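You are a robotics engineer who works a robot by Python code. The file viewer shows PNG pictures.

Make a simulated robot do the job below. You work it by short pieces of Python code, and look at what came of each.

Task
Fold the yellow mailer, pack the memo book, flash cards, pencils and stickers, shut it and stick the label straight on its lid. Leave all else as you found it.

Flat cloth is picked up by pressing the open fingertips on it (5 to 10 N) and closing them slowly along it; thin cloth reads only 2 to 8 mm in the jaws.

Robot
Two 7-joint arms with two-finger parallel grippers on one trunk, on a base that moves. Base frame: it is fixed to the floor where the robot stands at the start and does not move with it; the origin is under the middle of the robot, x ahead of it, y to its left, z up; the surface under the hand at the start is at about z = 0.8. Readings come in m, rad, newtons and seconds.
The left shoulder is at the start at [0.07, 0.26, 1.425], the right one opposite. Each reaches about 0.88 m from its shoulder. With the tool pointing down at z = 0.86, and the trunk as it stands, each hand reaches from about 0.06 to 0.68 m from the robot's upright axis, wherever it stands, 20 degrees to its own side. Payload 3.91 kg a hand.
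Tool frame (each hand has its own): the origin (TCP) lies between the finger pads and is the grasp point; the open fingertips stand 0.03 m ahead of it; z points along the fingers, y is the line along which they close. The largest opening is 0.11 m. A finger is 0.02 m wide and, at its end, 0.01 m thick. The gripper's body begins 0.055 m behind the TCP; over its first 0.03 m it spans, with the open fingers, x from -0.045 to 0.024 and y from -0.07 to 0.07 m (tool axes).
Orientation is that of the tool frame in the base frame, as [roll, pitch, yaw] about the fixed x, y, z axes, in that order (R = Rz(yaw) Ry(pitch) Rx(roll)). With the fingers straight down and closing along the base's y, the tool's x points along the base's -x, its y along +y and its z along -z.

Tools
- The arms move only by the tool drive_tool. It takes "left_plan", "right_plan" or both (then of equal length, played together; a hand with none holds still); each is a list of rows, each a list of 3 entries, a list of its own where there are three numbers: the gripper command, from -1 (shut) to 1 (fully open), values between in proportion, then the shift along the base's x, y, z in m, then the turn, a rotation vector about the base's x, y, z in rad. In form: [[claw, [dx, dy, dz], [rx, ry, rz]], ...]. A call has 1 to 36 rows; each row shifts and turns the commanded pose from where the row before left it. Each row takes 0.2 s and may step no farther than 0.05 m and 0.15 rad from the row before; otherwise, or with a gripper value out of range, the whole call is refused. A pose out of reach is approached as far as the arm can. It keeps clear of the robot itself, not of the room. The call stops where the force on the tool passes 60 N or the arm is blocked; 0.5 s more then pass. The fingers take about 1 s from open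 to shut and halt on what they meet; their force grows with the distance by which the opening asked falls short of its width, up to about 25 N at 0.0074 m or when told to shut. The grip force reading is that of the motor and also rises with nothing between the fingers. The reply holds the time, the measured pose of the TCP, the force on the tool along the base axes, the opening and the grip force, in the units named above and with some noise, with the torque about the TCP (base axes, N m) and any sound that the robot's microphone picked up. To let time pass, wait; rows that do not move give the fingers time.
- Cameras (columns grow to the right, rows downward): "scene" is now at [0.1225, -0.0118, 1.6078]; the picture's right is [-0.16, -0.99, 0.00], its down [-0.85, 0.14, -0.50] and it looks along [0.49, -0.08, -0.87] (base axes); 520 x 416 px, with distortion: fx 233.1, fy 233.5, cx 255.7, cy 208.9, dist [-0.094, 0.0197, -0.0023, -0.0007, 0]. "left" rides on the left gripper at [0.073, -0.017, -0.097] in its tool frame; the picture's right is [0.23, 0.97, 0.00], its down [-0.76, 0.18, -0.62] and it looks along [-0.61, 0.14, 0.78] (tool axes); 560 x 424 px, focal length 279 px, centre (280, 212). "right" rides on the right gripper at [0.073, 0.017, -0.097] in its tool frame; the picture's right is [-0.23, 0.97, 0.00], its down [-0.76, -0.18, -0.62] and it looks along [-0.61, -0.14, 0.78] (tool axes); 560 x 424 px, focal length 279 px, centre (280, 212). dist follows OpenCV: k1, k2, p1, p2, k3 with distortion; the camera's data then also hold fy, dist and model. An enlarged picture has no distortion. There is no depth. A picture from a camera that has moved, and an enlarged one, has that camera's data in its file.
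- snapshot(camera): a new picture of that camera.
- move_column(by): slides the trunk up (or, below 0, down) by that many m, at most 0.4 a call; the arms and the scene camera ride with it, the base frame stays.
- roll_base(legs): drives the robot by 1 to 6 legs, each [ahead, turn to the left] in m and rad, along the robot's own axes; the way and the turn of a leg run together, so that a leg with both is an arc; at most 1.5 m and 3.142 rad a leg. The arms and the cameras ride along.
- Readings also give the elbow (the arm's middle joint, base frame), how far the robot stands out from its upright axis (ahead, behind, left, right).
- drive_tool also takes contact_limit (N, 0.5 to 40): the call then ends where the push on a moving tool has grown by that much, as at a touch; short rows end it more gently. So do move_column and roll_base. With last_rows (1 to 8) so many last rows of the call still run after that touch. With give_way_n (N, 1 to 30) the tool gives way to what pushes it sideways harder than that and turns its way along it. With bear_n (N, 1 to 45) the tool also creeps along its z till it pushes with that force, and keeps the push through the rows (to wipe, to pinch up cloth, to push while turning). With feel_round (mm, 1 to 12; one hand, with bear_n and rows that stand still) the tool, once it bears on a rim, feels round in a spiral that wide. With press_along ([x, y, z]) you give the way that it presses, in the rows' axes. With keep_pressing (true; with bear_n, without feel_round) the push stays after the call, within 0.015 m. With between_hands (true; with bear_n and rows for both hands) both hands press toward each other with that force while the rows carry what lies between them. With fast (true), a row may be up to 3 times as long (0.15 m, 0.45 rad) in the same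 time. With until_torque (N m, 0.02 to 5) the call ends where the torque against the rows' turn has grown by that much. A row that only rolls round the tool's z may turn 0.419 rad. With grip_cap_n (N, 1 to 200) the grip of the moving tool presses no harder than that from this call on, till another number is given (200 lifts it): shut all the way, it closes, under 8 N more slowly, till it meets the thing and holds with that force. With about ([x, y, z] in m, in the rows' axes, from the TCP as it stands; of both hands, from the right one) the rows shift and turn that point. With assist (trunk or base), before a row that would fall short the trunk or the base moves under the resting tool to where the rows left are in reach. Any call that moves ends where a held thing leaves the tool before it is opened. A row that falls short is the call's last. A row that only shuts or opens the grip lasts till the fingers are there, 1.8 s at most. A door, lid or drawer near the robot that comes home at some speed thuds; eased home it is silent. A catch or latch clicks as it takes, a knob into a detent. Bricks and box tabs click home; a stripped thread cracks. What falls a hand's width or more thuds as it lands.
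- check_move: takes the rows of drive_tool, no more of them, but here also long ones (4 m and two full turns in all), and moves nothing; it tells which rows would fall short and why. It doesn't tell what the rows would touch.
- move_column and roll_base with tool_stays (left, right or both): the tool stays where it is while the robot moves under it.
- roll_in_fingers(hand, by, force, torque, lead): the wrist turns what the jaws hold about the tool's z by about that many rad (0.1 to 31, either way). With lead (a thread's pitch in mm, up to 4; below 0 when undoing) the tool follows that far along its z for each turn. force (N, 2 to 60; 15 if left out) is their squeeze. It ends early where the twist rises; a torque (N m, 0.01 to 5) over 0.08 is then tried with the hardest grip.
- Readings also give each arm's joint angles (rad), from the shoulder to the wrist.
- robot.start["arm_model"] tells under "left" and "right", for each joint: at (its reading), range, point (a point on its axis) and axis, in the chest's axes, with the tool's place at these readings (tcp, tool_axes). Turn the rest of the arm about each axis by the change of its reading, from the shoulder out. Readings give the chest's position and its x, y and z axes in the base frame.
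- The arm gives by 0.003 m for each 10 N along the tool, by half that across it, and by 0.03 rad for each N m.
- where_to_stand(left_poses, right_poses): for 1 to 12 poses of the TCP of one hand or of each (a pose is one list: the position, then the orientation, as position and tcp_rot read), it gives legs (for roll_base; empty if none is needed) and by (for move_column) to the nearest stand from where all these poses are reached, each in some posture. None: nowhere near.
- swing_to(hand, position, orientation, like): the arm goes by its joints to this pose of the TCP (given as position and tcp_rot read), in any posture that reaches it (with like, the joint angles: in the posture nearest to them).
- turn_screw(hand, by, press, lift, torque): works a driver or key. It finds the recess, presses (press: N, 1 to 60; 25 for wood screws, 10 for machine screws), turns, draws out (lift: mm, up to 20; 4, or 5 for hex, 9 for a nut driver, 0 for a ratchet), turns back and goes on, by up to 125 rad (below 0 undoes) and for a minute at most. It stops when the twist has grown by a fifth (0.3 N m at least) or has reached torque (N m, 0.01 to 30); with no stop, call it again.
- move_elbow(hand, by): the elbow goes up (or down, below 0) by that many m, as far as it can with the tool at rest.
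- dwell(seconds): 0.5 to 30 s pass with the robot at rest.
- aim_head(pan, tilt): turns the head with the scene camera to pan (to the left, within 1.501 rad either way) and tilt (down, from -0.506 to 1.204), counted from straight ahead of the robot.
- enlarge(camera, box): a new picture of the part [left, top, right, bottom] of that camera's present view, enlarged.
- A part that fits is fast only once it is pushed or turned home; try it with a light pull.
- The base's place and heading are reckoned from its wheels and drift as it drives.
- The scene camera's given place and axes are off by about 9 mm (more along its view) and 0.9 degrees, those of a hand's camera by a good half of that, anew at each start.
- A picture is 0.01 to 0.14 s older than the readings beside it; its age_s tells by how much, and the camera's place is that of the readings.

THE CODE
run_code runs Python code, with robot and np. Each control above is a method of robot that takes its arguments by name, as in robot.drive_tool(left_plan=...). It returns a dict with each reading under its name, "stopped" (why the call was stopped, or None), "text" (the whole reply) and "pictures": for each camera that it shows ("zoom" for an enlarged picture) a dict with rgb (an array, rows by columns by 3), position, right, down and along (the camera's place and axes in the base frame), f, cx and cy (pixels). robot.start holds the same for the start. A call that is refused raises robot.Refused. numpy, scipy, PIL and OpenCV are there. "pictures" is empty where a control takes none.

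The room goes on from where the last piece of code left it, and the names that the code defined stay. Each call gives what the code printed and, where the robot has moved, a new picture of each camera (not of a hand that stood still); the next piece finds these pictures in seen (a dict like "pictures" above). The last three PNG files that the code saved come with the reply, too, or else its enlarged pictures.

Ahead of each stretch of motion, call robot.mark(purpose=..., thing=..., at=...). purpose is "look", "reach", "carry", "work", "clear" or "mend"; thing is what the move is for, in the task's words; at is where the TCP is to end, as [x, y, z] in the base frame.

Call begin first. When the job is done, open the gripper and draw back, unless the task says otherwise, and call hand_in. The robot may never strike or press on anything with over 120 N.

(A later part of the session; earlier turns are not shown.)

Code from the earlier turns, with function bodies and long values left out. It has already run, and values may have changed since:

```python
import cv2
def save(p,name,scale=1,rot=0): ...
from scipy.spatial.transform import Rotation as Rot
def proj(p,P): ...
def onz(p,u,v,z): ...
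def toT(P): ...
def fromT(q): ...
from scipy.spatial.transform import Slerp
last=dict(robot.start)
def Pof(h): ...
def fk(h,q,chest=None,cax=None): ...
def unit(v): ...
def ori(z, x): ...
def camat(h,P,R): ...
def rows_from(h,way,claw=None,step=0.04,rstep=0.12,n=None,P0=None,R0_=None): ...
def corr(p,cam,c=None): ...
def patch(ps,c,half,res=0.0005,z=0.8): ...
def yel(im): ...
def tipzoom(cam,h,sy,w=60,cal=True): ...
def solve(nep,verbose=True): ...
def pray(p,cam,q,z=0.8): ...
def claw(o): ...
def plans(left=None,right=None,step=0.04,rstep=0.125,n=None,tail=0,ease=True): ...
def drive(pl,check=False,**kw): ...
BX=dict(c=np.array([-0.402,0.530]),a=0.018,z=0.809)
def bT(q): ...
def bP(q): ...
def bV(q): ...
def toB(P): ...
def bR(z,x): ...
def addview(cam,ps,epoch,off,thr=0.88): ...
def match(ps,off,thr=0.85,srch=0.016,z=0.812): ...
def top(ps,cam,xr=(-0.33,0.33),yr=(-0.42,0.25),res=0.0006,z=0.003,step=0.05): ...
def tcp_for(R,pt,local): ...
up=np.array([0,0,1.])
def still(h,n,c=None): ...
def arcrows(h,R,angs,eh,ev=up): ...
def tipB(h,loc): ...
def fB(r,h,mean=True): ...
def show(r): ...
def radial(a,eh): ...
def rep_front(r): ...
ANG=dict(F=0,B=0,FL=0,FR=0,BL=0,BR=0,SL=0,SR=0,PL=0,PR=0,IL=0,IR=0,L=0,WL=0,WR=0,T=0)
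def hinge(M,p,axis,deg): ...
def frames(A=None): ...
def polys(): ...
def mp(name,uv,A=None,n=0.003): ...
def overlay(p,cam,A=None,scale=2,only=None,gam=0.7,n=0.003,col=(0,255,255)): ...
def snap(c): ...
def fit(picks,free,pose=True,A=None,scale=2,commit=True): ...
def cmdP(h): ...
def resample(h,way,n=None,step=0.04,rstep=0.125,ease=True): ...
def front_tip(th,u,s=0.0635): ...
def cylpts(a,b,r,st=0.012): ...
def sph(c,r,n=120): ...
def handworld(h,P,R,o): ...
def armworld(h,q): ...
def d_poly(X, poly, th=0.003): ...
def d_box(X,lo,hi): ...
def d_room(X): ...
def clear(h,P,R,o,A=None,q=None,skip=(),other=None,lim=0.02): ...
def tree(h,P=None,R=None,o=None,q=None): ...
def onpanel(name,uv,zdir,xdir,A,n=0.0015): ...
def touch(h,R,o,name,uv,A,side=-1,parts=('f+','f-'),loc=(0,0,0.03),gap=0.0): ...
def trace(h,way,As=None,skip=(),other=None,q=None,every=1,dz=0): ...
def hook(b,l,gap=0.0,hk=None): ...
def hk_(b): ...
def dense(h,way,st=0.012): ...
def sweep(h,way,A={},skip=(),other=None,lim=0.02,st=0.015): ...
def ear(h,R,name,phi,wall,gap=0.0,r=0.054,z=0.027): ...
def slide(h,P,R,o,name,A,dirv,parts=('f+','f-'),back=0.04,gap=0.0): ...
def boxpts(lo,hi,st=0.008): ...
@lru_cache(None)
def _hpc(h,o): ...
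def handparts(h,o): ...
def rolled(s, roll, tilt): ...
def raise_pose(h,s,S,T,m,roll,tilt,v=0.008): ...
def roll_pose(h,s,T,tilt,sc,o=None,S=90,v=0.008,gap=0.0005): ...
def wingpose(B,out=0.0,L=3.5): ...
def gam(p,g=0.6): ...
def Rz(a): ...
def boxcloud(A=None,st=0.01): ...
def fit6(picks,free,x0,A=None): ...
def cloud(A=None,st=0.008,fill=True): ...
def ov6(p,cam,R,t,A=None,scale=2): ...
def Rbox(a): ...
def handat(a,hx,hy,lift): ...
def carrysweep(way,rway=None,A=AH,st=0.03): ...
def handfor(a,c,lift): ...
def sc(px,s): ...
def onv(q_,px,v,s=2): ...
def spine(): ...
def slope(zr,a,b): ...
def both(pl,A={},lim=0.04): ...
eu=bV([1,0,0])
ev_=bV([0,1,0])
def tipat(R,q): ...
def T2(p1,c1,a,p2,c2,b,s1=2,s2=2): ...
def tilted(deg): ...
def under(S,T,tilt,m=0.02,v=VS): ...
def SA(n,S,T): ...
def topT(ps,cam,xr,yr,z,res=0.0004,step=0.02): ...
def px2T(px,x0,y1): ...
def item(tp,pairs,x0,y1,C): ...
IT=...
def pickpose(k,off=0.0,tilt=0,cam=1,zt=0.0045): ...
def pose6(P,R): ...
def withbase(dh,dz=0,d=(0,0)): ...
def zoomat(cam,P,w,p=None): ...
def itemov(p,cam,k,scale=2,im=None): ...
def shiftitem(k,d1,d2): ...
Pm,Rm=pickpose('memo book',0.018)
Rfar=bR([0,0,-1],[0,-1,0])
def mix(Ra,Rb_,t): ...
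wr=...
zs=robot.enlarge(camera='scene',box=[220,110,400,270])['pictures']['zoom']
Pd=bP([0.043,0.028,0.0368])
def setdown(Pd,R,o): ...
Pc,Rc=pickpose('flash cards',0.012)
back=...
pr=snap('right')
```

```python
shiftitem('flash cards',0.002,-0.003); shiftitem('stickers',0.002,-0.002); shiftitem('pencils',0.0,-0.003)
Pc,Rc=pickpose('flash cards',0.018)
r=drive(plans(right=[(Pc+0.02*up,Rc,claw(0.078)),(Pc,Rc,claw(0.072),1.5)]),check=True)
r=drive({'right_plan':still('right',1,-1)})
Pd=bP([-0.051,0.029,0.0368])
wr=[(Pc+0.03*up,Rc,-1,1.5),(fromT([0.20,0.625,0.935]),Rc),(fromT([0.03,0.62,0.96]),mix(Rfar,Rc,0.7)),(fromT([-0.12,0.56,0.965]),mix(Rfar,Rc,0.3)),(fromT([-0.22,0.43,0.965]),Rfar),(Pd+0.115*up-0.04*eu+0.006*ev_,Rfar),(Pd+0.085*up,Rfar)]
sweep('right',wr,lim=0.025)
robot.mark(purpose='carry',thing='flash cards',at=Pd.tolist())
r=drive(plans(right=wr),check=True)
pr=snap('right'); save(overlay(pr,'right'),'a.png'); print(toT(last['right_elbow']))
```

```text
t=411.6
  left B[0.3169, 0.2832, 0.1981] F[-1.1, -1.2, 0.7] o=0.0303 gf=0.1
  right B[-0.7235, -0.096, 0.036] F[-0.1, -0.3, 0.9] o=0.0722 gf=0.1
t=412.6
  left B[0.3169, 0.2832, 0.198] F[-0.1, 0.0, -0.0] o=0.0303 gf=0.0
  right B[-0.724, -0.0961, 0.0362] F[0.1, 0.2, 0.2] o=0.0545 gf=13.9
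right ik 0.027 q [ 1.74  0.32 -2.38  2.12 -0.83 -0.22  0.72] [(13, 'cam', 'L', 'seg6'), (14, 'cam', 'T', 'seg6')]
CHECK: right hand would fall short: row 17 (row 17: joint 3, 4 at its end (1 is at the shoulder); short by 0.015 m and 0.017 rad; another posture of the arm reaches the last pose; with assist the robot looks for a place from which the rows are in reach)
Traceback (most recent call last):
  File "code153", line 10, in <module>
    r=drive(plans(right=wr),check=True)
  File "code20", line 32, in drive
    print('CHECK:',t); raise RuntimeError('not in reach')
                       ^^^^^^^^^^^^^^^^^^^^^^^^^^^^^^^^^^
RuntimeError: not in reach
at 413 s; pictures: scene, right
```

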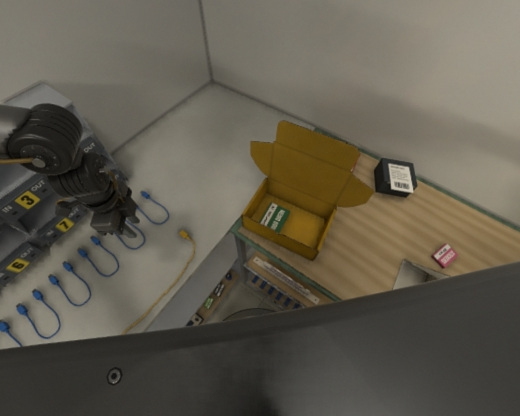

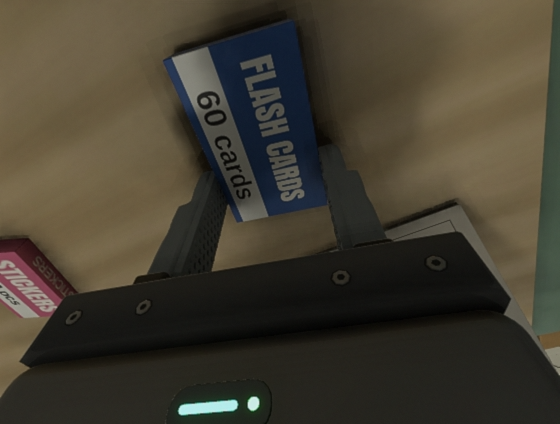

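```python
for via in ([-0.225,0.447,0.95],[-0.235,0.45,0.945]):
    wr=[(Pc+0.03*up,Rc,-1,1.5),(fromT([0.20,0.625,0.935]),Rc),(fromT([0.03,0.62,0.95]),mix(Rfar,Rc,0.7)),(fromT([-0.125,0.56,0.95]),mix(Rfar,Rc,0.3)),(fromT(via),Rfar),(Pd+0.103*up-0.04*eu+0.004*ev_,Rfar),(Pd+0.085*up,Rfar)]
    ok=robot.check_move(**plans(right=wr))['text']; print(ok[:60]); sweep('right',wr,lim=0.025)
    if ok.startswith('every'): break
r=drive(plans(right=wr),check=True)
pr=snap('right'); save(overlay(pr,'right'),'a.png'); print(toT(last['right_elbow']))
```

```text
every row is in reach
right ik 0.000 q [ 1.36  0.51 -1.76  2.1  -1.41 -0.3   0.65] [(13, 'cam', 'L', 'seg6'), (14, 'cam', 'T', 'seg6')]
t=417.5
  left B[0.3172, 0.2832, 0.1979] F[0.1, -0.4, 0.1] o=0.0303 gf=0.1
  right B[-0.0502, 0.0307, 0.1205] F[0.3, 0.1, 0.1] o=0.0541 gf=14.1
[-0.245  0.579  1.287]
at 417 s; pictures: scene, right, a.png
```

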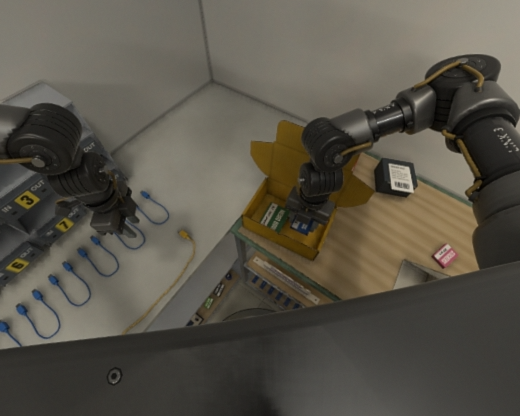

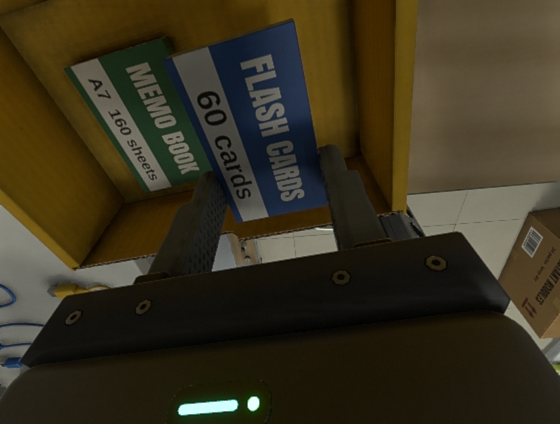

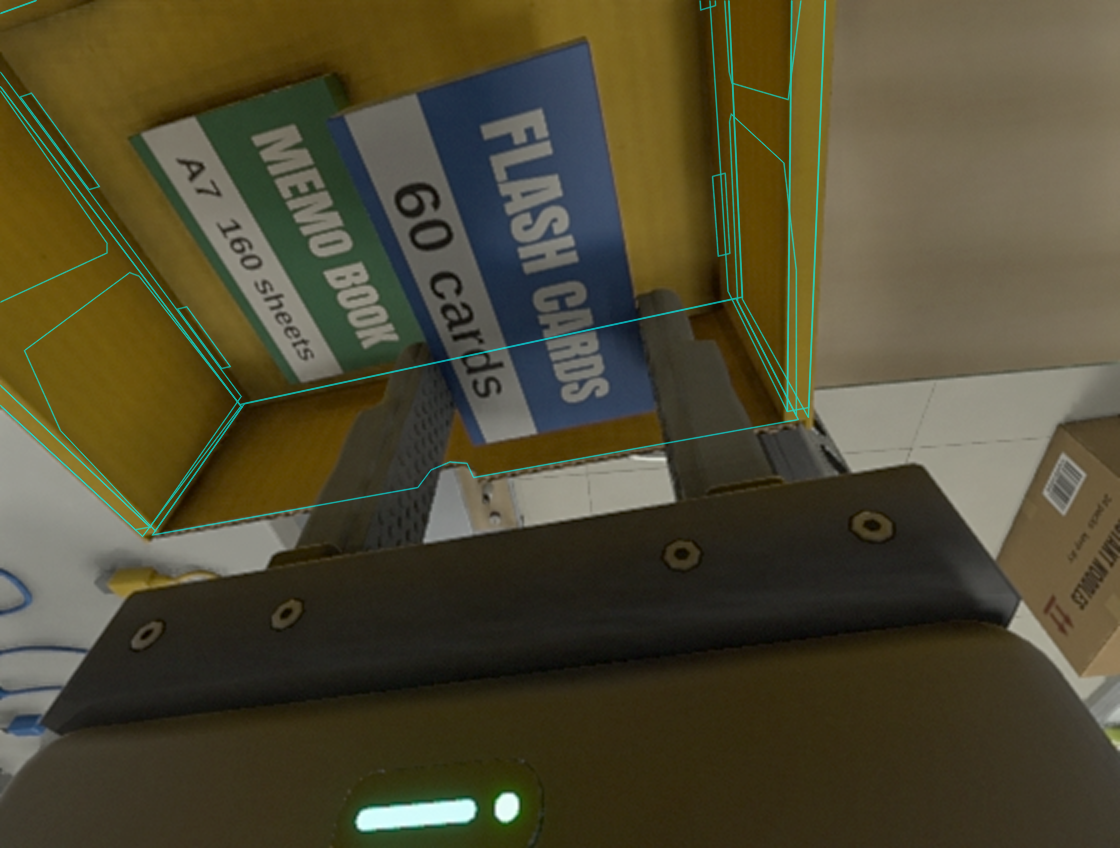

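```python
setdown(Pd,Rfar,0.067)
Pp,Rp=pickpose('pencils',0.02)
back=[(Pd+0.075*up,Rfar,claw(0.067)),(Pd+0.103*up-0.04*eu+0.004*ev_,Rfar),(fromT([-0.225,0.447,0.95]),Rfar),(fromT([-0.15,0.55,0.965]),Rfar),(fromT([-0.18,0.65,0.975]),Rp),(fromT([-0.30,0.72,0.965]),Rp),(Pp+0.07*up,Rp,claw(0.07))]
sweep('right',back+[(Pp,Rp)],lim=0.03,skip=('base',))
print(robot.check_move(**plans(right=back+[(Pp,Rp)]))['text'])
print(toT(last['right_elbow']))
```

```text
t=418.7
  left B[0.317, 0.2833, 0.1981] F[0.5, 0.2, 0.5] o=0.0303 gf=0.0
  right B[-0.0507, 0.0282, 0.0421] F[-0.1, -0.8, -0.6] o=0.0541 gf=13.7
t=420.0 STOP: stopped in row 4 (right hand): the force on the tool changed by as much as was asked; the commanded pose now lies on the row's line, as far along as t
  left B[0.317, 0.2835, 0.198] F[0.4, -0.5, -0.3] o=0.0303 gf=0.1
  right B[-0.0524, 0.0285, 0.0393] F[0.2, 0.0, 0.8] o=0.0541 gf=13.9
t=420.9
  left B[0.3172, 0.2834, 0.198] F[0.0, 0.2, -0.2] o=0.0303 gf=0.0
  right B[-0.0512, 0.0282, 0.0378] F[-0.1, -0.1, 0.2] o=0.0673 gf=0.1
right ik 0.000 q [ 1.32  0.38 -2.27  0.47 -0.91  0.54 -0.53] [(7, 'f+', 'IL', 'seg1'), (9, 'f+', 'PL', 'seg1'), (10, 'f+', 'disp', 'seg6'), (11, 'cam', 'L', 'seg0'), (14, 'f+', 'SL', 'seg1'), (16, 'cam', 'T', 'seg1'), (16, 'f+', 'FL', 'seg1'), (23, 'body', 'disp', 'seg7')]
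every row is in reach
[-0.243  0.565  1.224]
at 421 s; pictures: scene, right
```

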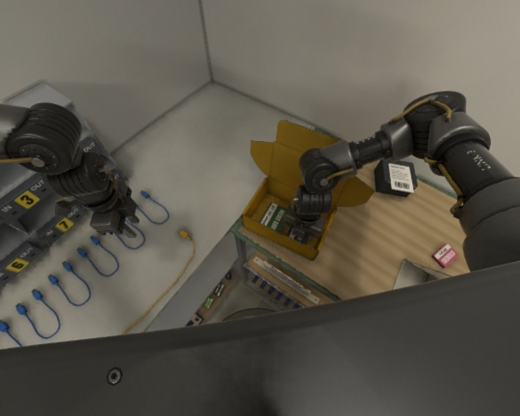

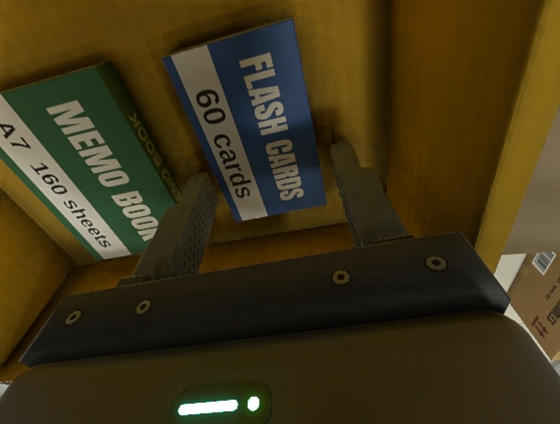

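```python
back=[(Pd+0.088*up,Rfar,claw(0.067)),(Pd+0.108*up-0.04*eu+0.004*ev_,Rfar),(fromT([-0.225,0.447,0.953]),Rfar),(fromT([-0.15,0.55,0.965]),Rfar),(fromT([-0.18,0.65,0.975]),Rp),(fromT([-0.325,0.70,0.965]),Rp),(Pp+0.07*up,Rp,claw(0.07))]
sweep('right',back,lim=0.03,skip=('base',))
robot.mark(purpose='reach',thing='pencils',at=Pp.tolist())
r=drive(plans(right=back),check=True)
pr=snap('right'); save(itemov(pr,'right','pencils'),'a.png'); print(toT(last['right_elbow']))
zs=robot.enlarge(camera='scene',box=[220,80,420,260])['pictures']['zoom']; save(overlay(zs,'scene'),'c.png')
```

```text
right ik 0.000 q [ 1.49  0.51 -2.16  0.76 -1.05  0.39 -0.52] [(11, 'cam', 'L', 'seg0'), (13, 'f+', 'IL', 'seg0'), (14, 'cam', 'T', 'seg0'), (14, 'f+', 'PL', 'seg0'), (26, 'f+', 'disp', 'seg6')]
t=425.6
  left B[0.3165, 0.2833, 0.1983] F[0.6, -0.6, 0.3] o=0.0303 gf=0.1
  right B[-0.1136, -0.3097, 0.1053] F[0.2, -0.4, -1.2] o=0.0705 gf=0.1
[-0.222  0.583  1.269]
at 426 s; pictures: scene, right, a.png, c.png
```

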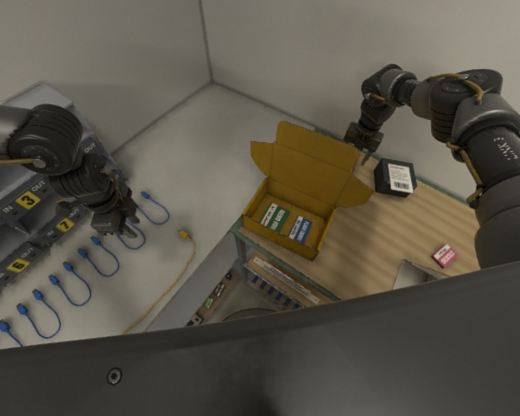

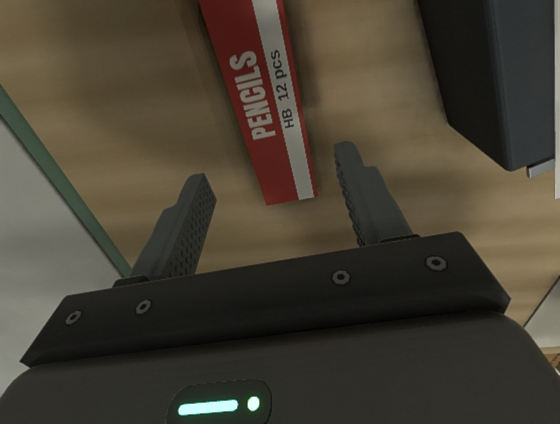

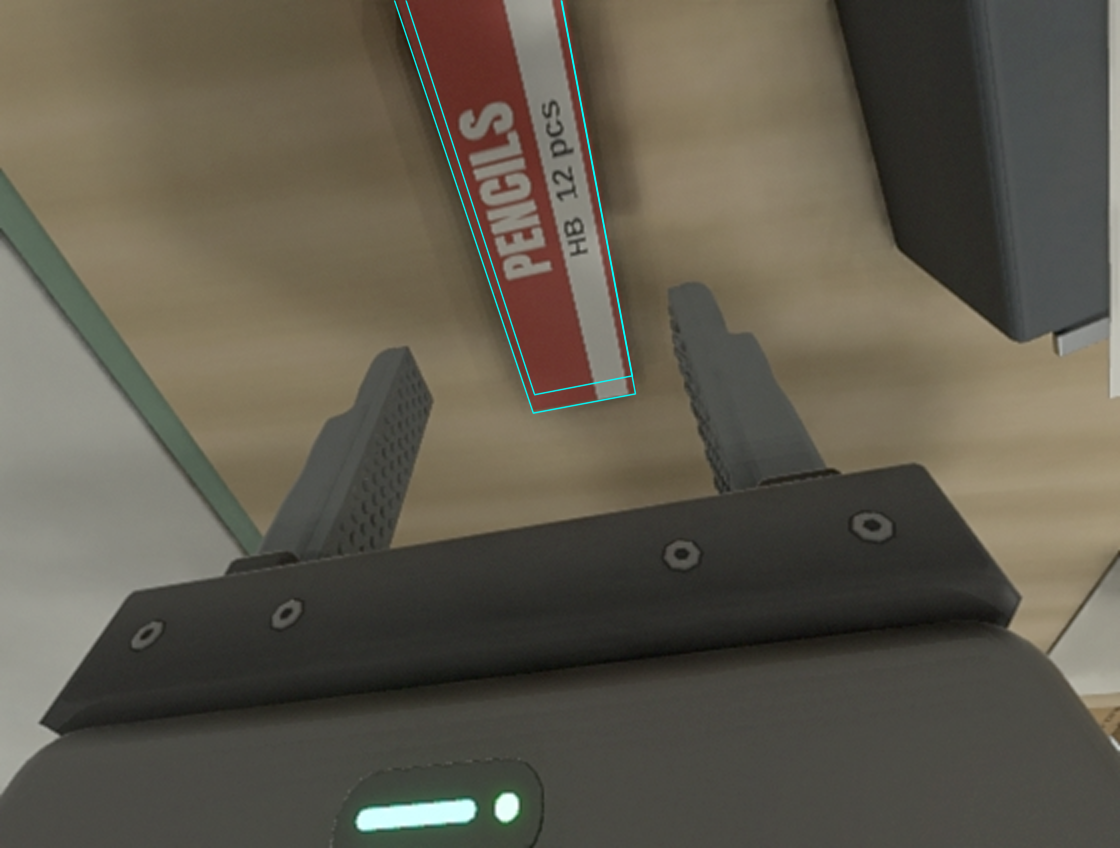

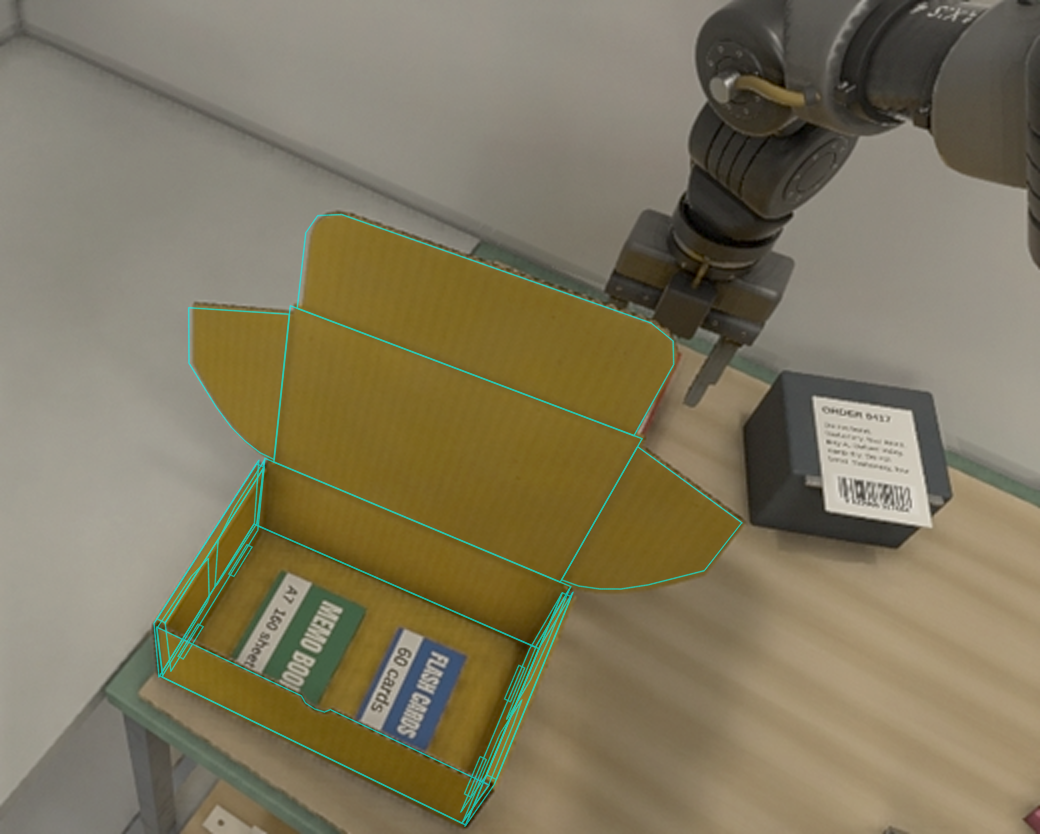

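```python
shiftitem('pencils',0.0005,0.001); Pp,Rp=pickpose('pencils',0.02)
r=drive(plans(right=[(Pp+0.02*up,Rp,claw(0.068)),(Pp,Rp,claw(0.062),1.5)]),check=True)
r=drive({'right_plan':still('right',1,-1)})
RRv=bR([0,0,-1],[-1,0,0]); Pd=bP([0.02,-0.008,0.0505])
wr=[(Pp+0.04*up,Rp,-1,1.5),(fromT([-0.335,0.725,0.955]),Rp),(fromT([-0.20,0.675,0.965]),mix(Rp,RRv,0.2)),(fromT([-0.15,0.57,0.96]),mix(Rp,RRv,0.5)),(fromT([-0.225,0.45,0.955]),mix(Rp,RRv,0.9)),(Pd+0.095*up-0.06*eu+0.015*ev_,RRv),(Pd+0.075*up,RRv)]
sweep('right',wr+[(Pd,RRv)],lim=0.03); ok=robot.check_move(**plans(right=wr))['text']; print(ok)
if ok.startswith('every'):
    robot.mark(purpose='carry',thing='pencils',at=Pd.tolist())
    r=drive(plans(right=wr))
    pr=snap('right'); save(overlay(pr,'right'),'a.png'); print(toT(last['right_elbow']))
    sweep('right',[(Pd,RRv)],lim=0.04)
```

```text
t=426.9
  left B[0.3173, 0.2832, 0.1979] F[0.4, 0.2, 0.9] o=0.0303 gf=0.1
  right B[-0.1147, -0.3116, 0.0361] F[0.2, 0.0, -0.6] o=0.0621 gf=0.0
t=428.0
  left B[0.3173, 0.2833, 0.1979] F[0.1, -0.1, 0.1] o=0.0303 gf=0.0
  right B[-0.1146, -0.3114, 0.0357] F[0.1, 0.2, 0.0] o=0.0452 gf=13.4
right ik 0.000 q [ 1.38  0.33 -2.    1.65 -1.1  -0.22  1.95] [(10, 'fore', 'T', 'seg7'), (10, 'j5', 'T', 'seg7'), (11, 'body', 'L', 'seg7'), (17, 'f+', 'base', 'seg7'), (17, 'f-', 'base', 'seg7'), (24, 'body', 'disp', 'seg0'), (27, 'f+', 'disp', 'seg2'), (30, 'f-', 'disp', 'seg2')]
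every row is in reach
t=433.2
  left B[0.3168, 0.2835, 0.1982] F[-0.7, -1.1, 1.2] o=0.0303 gf=0.0
  right B[0.0227, -0.007, 0.1254] F[0.0, -0.8, -0.4] o=0.0448 gf=14.5
[-0.283  0.562  1.288]
right ik 0.000 q [ 1.38  0.33 -1.99  1.66 -1.1  -0.22  1.95] [(10, 'fore', 'T', 'seg0'), (10, 'j5', 'T', 'seg0'), (11, 'body', 'L', 'seg0'), (17, 'f+', 'base', 'seg0'), (17, 'f-', 'base', 'seg0'), (23, 'body', 'B', 'seg0'), (23, 'wrist', 'L', 'seg0'), (23, 'wrist', 'T', 'seg0')]
at 433 s; pictures: scene, right, a.png
```

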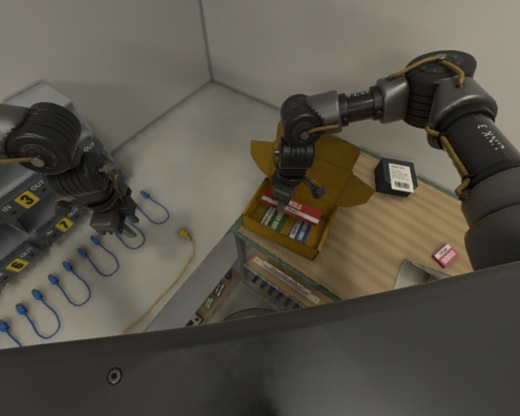

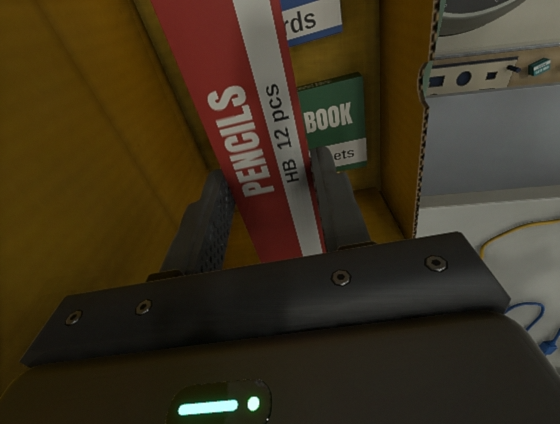

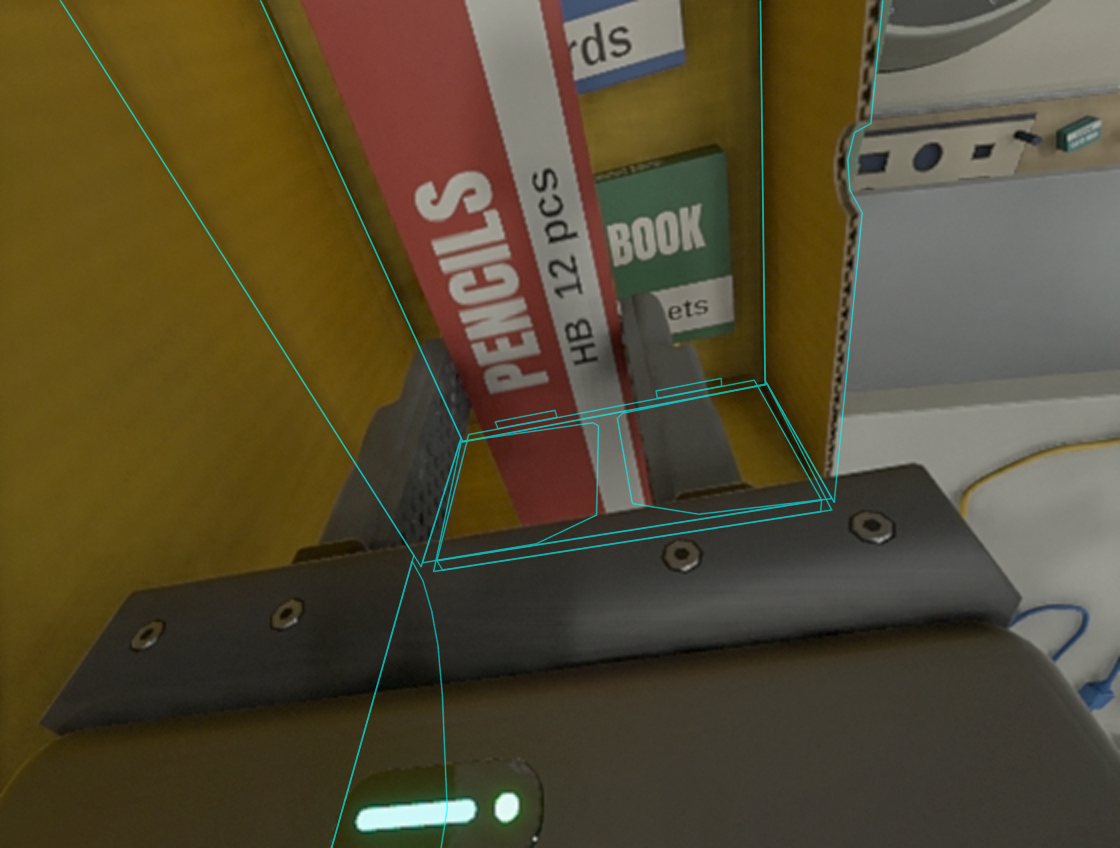

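```python
Pd=bP([0.02,-0.007,0.0515])
setdown(Pd,RRv,0.057)
def stickpose():
    v=IT['stickers']; a=v['a']; R=ori([0,0,-1],[np.cos(a),np.sin(a),0]); return fromT([*v['c'],0.809+0.0345]),R
Ps,Rs=stickpose()
back=[(Pd+0.072*up,RRv,claw(0.057)),(Pd+0.092*up-0.06*eu+0.015*ev_,RRv),(fromT([-0.225,0.45,0.955]),mix(Rp,RRv,0.9)),(fromT([-0.15,0.57,0.955]),mix(Rp,RRv,0.9),claw(0.08)),(fromT([-0.02,0.62,0.935]),mix(RRv,Rs,0.7),claw(0.095)),(Ps+0.06*up,Rs,claw(0.098))]
sweep('right',back+[(Ps,Rs)],lim=0.03,skip=('base',))
robot.mark(purpose='reach',thing='stickers',at=Ps.tolist())
r=drive(plans(right=back),check=True)
pr=snap('right'); save(itemov(pr,'right','stickers'),'a.png')
zs=robot.enlarge(camera='scene',box=[230,160,360,264])['pictures']['zoom']; save(overlay(zs,'scene'),'c.png')
```

```text
t=434.4
  left B[0.3171, 0.2832, 0.1979] F[-0.1, 0.3, -1.3] o=0.0303 gf=0.1
  right B[0.0204, -0.0061, 0.0569] F[0.7, 0.6, -0.5] o=0.0448 gf=14.5
t=435.7 STOP: stopped in row 4 (right hand): the force on the tool changed by as much as was asked; the commanded pose now lies on the row's line, as far along as t
  left B[0.3172, 0.2835, 0.1979] F[-0.3, -0.1, -0.6] o=0.0303 gf=0.1
  right B[0.0203, -0.0104, 0.0522] F[-1.3, -0.3, 0.9] o=0.0448 gf=15.1
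t=436.7
  left B[0.3172, 0.2834, 0.198] F[0.1, -0.1, 0.1] o=0.0303 gf=0.0
  right B[0.0196, -0.0077, 0.0528] F[-0.2, -0.2, 0.1] o=0.0568 gf=0.0
right ik 0.000 q [ 1.39  1.54 -2.28  1.6  -0.68 -0.03  1.21] [(12, 'body', 'L', 'seg0'), (13, 'j5', 'T', 'seg0'), (27, 'f+', 'board', 'seg6')]
t=441.4
  left B[0.3169, 0.2833, 0.198] F[-0.2, -0.5, -0.2] o=0.0303 gf=0.1
  right B[-0.5112, -0.1321, 0.0949] F[0.5, -0.5, 0.3] o=0.0982 gf=0.1
at 441 s; pictures: scene, right, a.png, c.png
```

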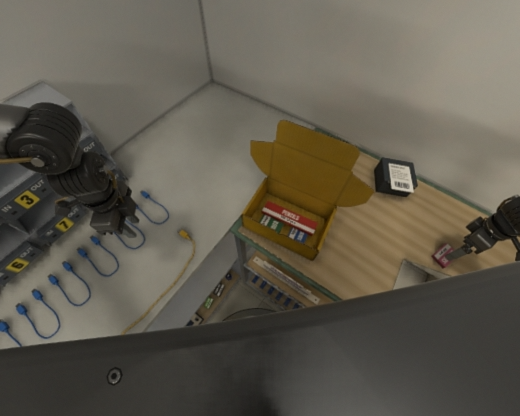

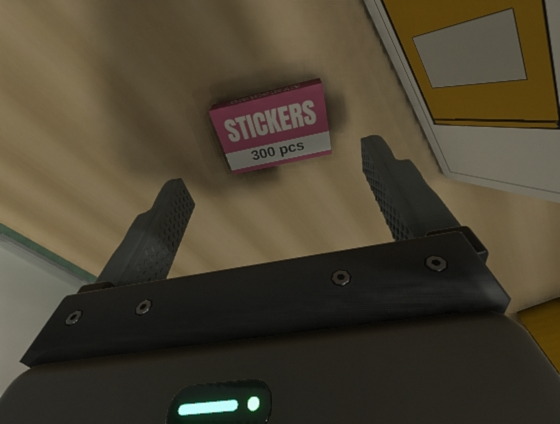

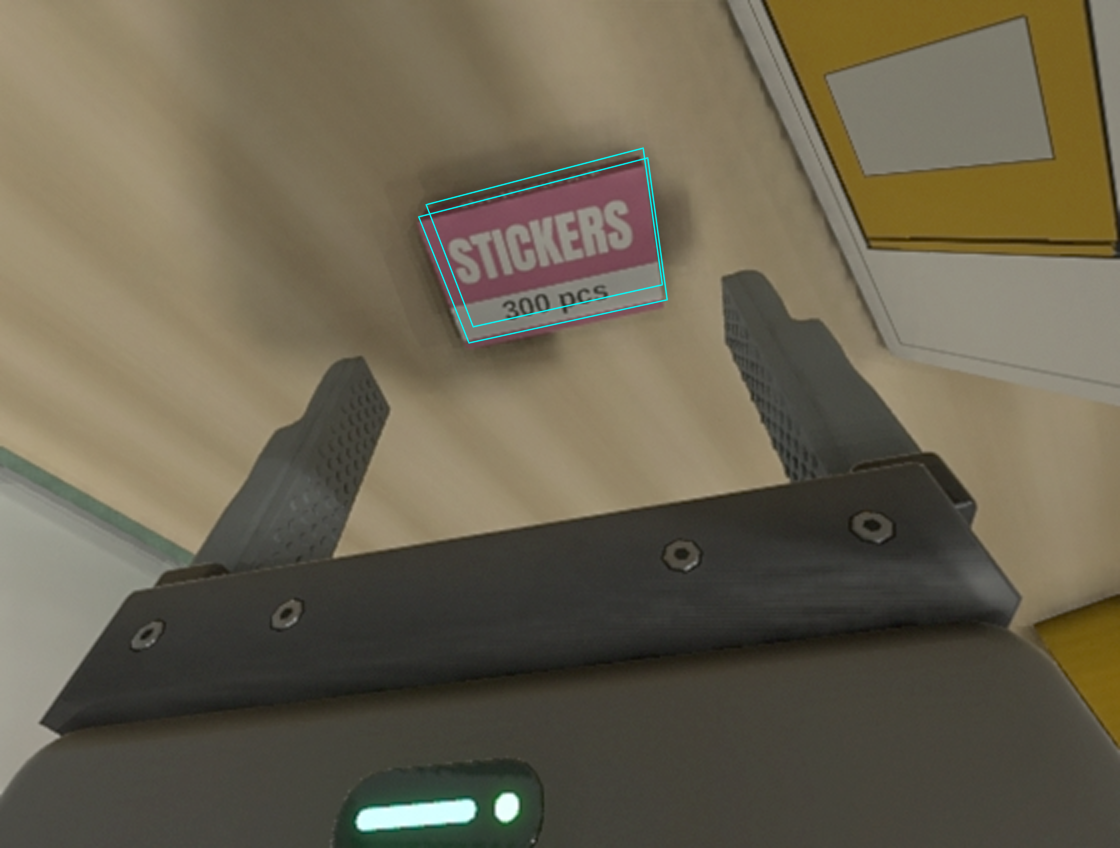

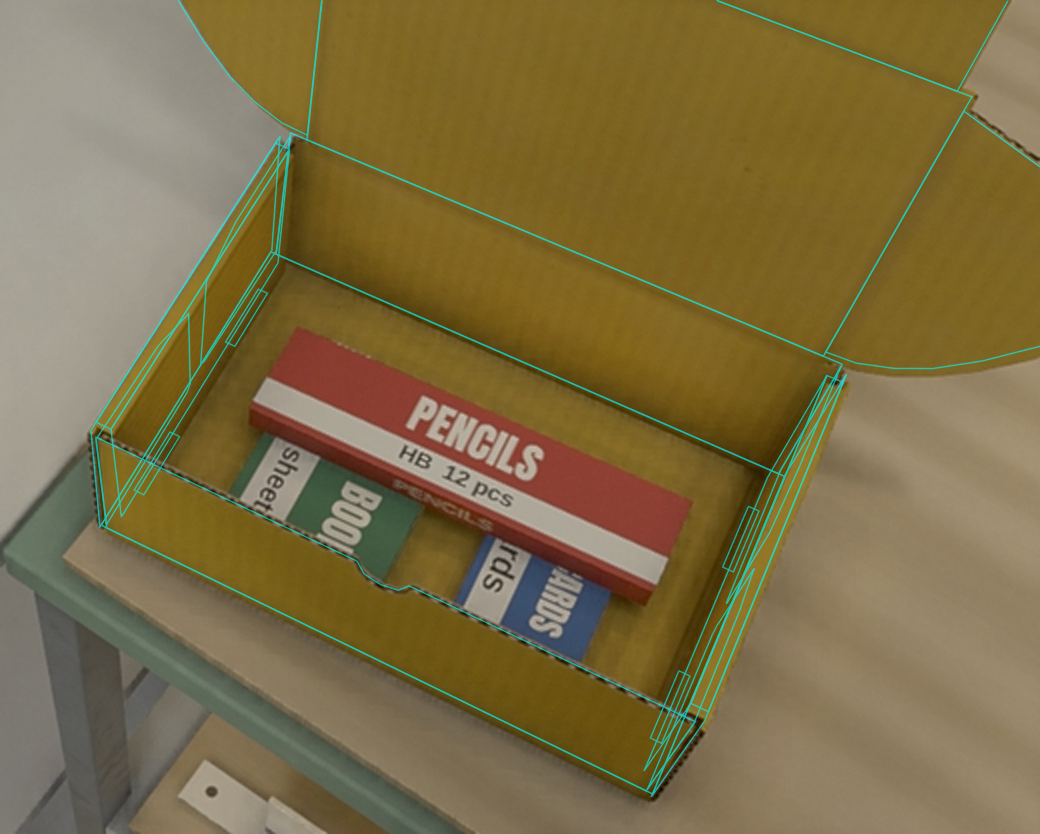

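```python
q_=corr(zs,'scene'); E=[toB(onz(q_,(a+.5)/2-.5,(b+.5)/2-.5,0.809+z)) for a,b,z in [(250,425,0.0168),(645,603,0.0168),(250,403,0.031),(653,590,0.031),(297,327,0.031),(692,501,0.031)]]; print(np.round(E,4))
shiftitem('stickers',-0.002,0.0); Ps,Rs=stickpose()
r=drive(plans(right=[(Ps+0.02*up,Rs,claw(0.096)),(Ps,Rs,claw(0.092),1.5)]),check=True)
r=drive({'right_plan':still('right',1,-1)})
Pd=bP([0.043,0.043,0.051])
wr=[(Ps+0.04*up,Rs,-1,1.5),(fromT([-0.02,0.63,0.935]),mix(Rs,Rfar,0.3)),(fromT([-0.135,0.565,0.953]),mix(Rs,Rfar,0.75)),(fromT([-0.225,0.447,0.953]),Rfar),(Pd+0.092*up-0.06*eu-0.005*ev_,Rfar),(Pd+0.075*up,Rfar)]
sweep('right',wr+[(Pd,Rfar)],lim=0.03); ok=robot.check_move(**plans(right=wr))['text']; print(ok)
if ok.startswith('every'):
    robot.mark(purpose='carry',thing='stickers',at=Pd.tolist())
    r=drive(plans(right=wr))
    pr=snap('right'); save(overlay(pr,'right'),'a.png')
```

```text
[[ 0.087  0.014  0.017]
 [-0.091  0.012  0.017]
 [ 0.088  0.012  0.031]
 [-0.092  0.012  0.031]
 [ 0.088 -0.031  0.031]
 [-0.092 -0.032  0.031]]
t=442.8
  left B[0.317, 0.2833, 0.198] F[-0.5, 0.6, 0.1] o=0.0303 gf=0.1
  right B[-0.5123, -0.1299, 0.0342] F[-0.3, 0.4, 0.1] o=0.0919 gf=0.1
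t=444.0
  left B[0.3169, 0.2833, 0.198] F[0.0, 0.1, -0.2] o=0.0303 gf=0.0
  right B[-0.5125, -0.1305, 0.0347] F[0.0, 0.1, 0.2] o=0.0753 gf=14.4
right ik 0.000 q [ 1.33  0.23 -1.93  1.69 -1.18 -0.28  0.51] [(14, 'cam', 'T', 'seg4'), (16, 'cam', 'L', 'seg4')]
every row is in reach
t=449.7
  left B[0.3166, 0.2832, 0.1995] F[-0.0, -0.1, 0.4] o=0.0303 gf=0.1
  right B[0.0434, 0.0434, 0.126] F[-0.6, 0.2, -0.2] o=0.0752 gf=14.6
at 450 s; pictures: scene, right, a.png
```

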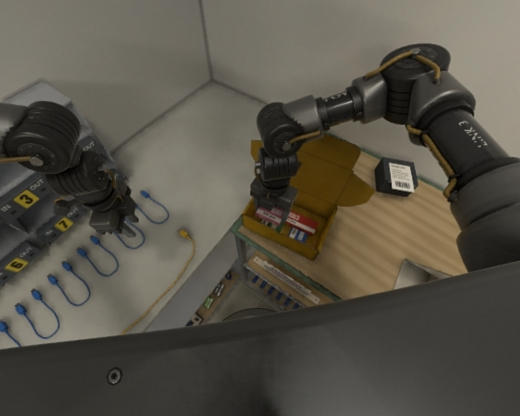

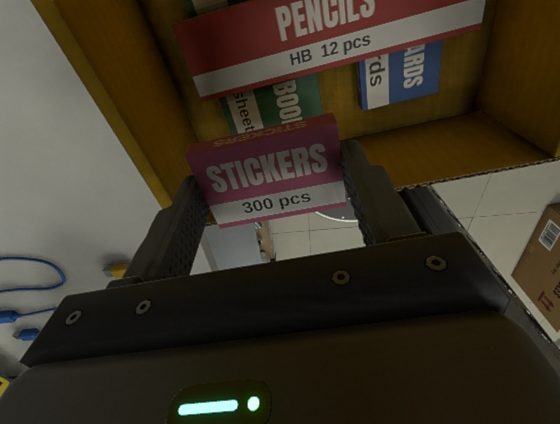

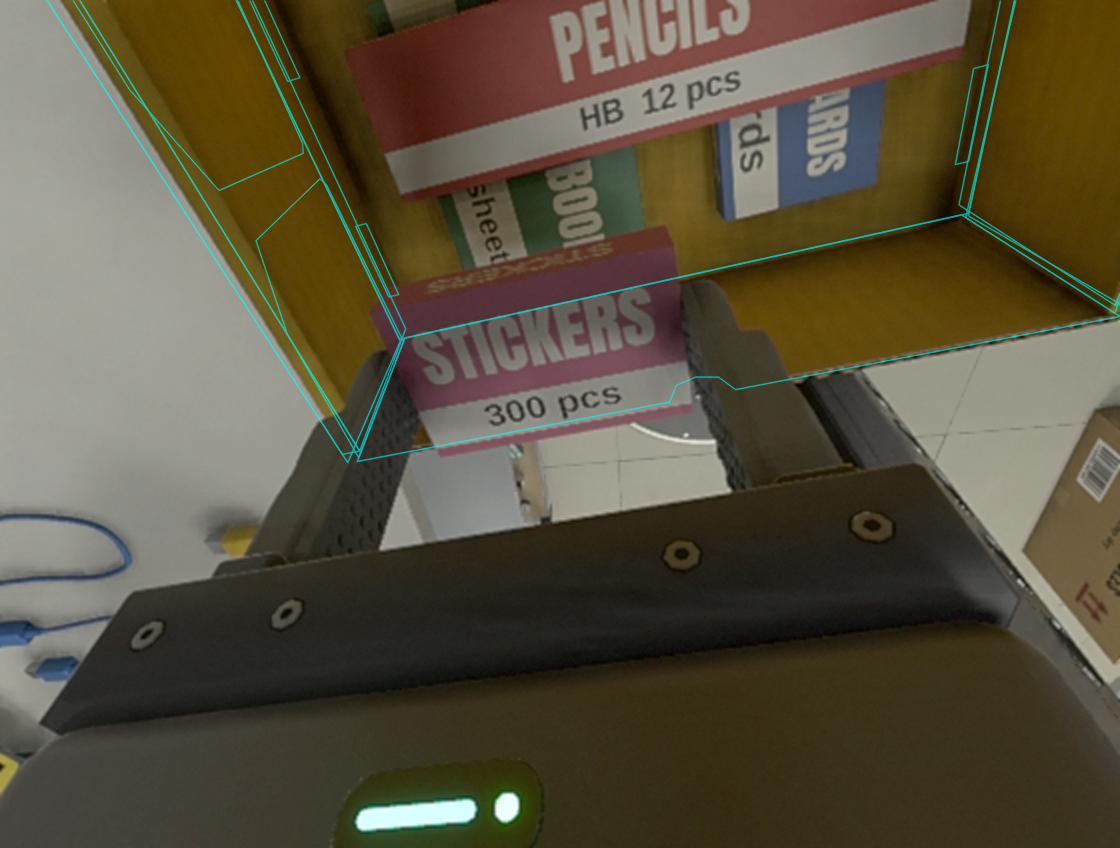

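```python
q_=corr(pr,'right'); zt=Pof('right')[2]-0.0345+0.0127
def pz(a,b,z): return toB(onz(q_,(a+.5)/2-.5,(b+.5)/2-.5,z)).round(4)
print('stickers',pz(375,322,zt),pz(673,243,zt),pz(441,456,zt),pz(692,412,zt)); print('pencil edge',pz(403,199,0.84),pz(962,53,0.84))
front=np.mean([pz(403,199,0.84)[1],pz(962,53,0.84)[1]]); backe=np.mean([pz(375,322,zt)[1],pz(673,243,zt)[1]])
vt=toB(Pof('right'))[1]-(backe-front-0.004); print(vt)
Pd=bP([0.043,float(np.clip(vt,0.036,0.045)),0.051])
setdown(Pd,Rfar,0.087)
r=drive(plans(right=[(Pd+0.075*up,Rfar,claw(0.087))]),check=True)
pr=snap('right'); save(overlay(pr,'right'),'a.png')
```

```text
stickers [0.082 0.024 0.104] [0.006 0.021 0.104] [0.082 0.071 0.104] [0.006 0.072 0.104]
pencil edge [0.087 0.014 0.031] [-0.094  0.014  0.031]
0.03900023863550071
t=450.8
  left B[0.3165, 0.2833, 0.1993] F[1.0, 0.0, 0.0] o=0.0303 gf=0.0
  right B[0.0437, 0.0409, 0.0569] F[0.3, 0.5, -0.3] o=0.0752 gf=14.0
t=452.1 STOP: stopped in row 4 (right hand): the force on the tool changed by as much as was asked; the commanded pose now lies on the row's line, as far along as t
  left B[0.3164, 0.2831, 0.1995] F[-0.1, -1.4, -0.5] o=0.0303 gf=0.1
  right B[0.0421, 0.0384, 0.0499] F[-1.4, 0.1, 0.3] o=0.0752 gf=14.3
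t=453.1
  left B[0.3164, 0.2832, 0.1996] F[-0.1, -0.0, -0.1] o=0.0303 gf=0.1
  right B[0.0422, 0.0385, 0.0497] F[-0.1, -0.1, 0.2] o=0.0872 gf=0.1
t=454.0
  left B[0.3164, 0.2835, 0.1995] F[-0.4, 0.5, 0.1] o=0.0303 gf=0.1
  right B[0.0458, 0.0399, 0.1271] F[-0.6, -0.4, 0.8] o=0.0872 gf=0.0
at 454 s; pictures: scene, right, a.png
```

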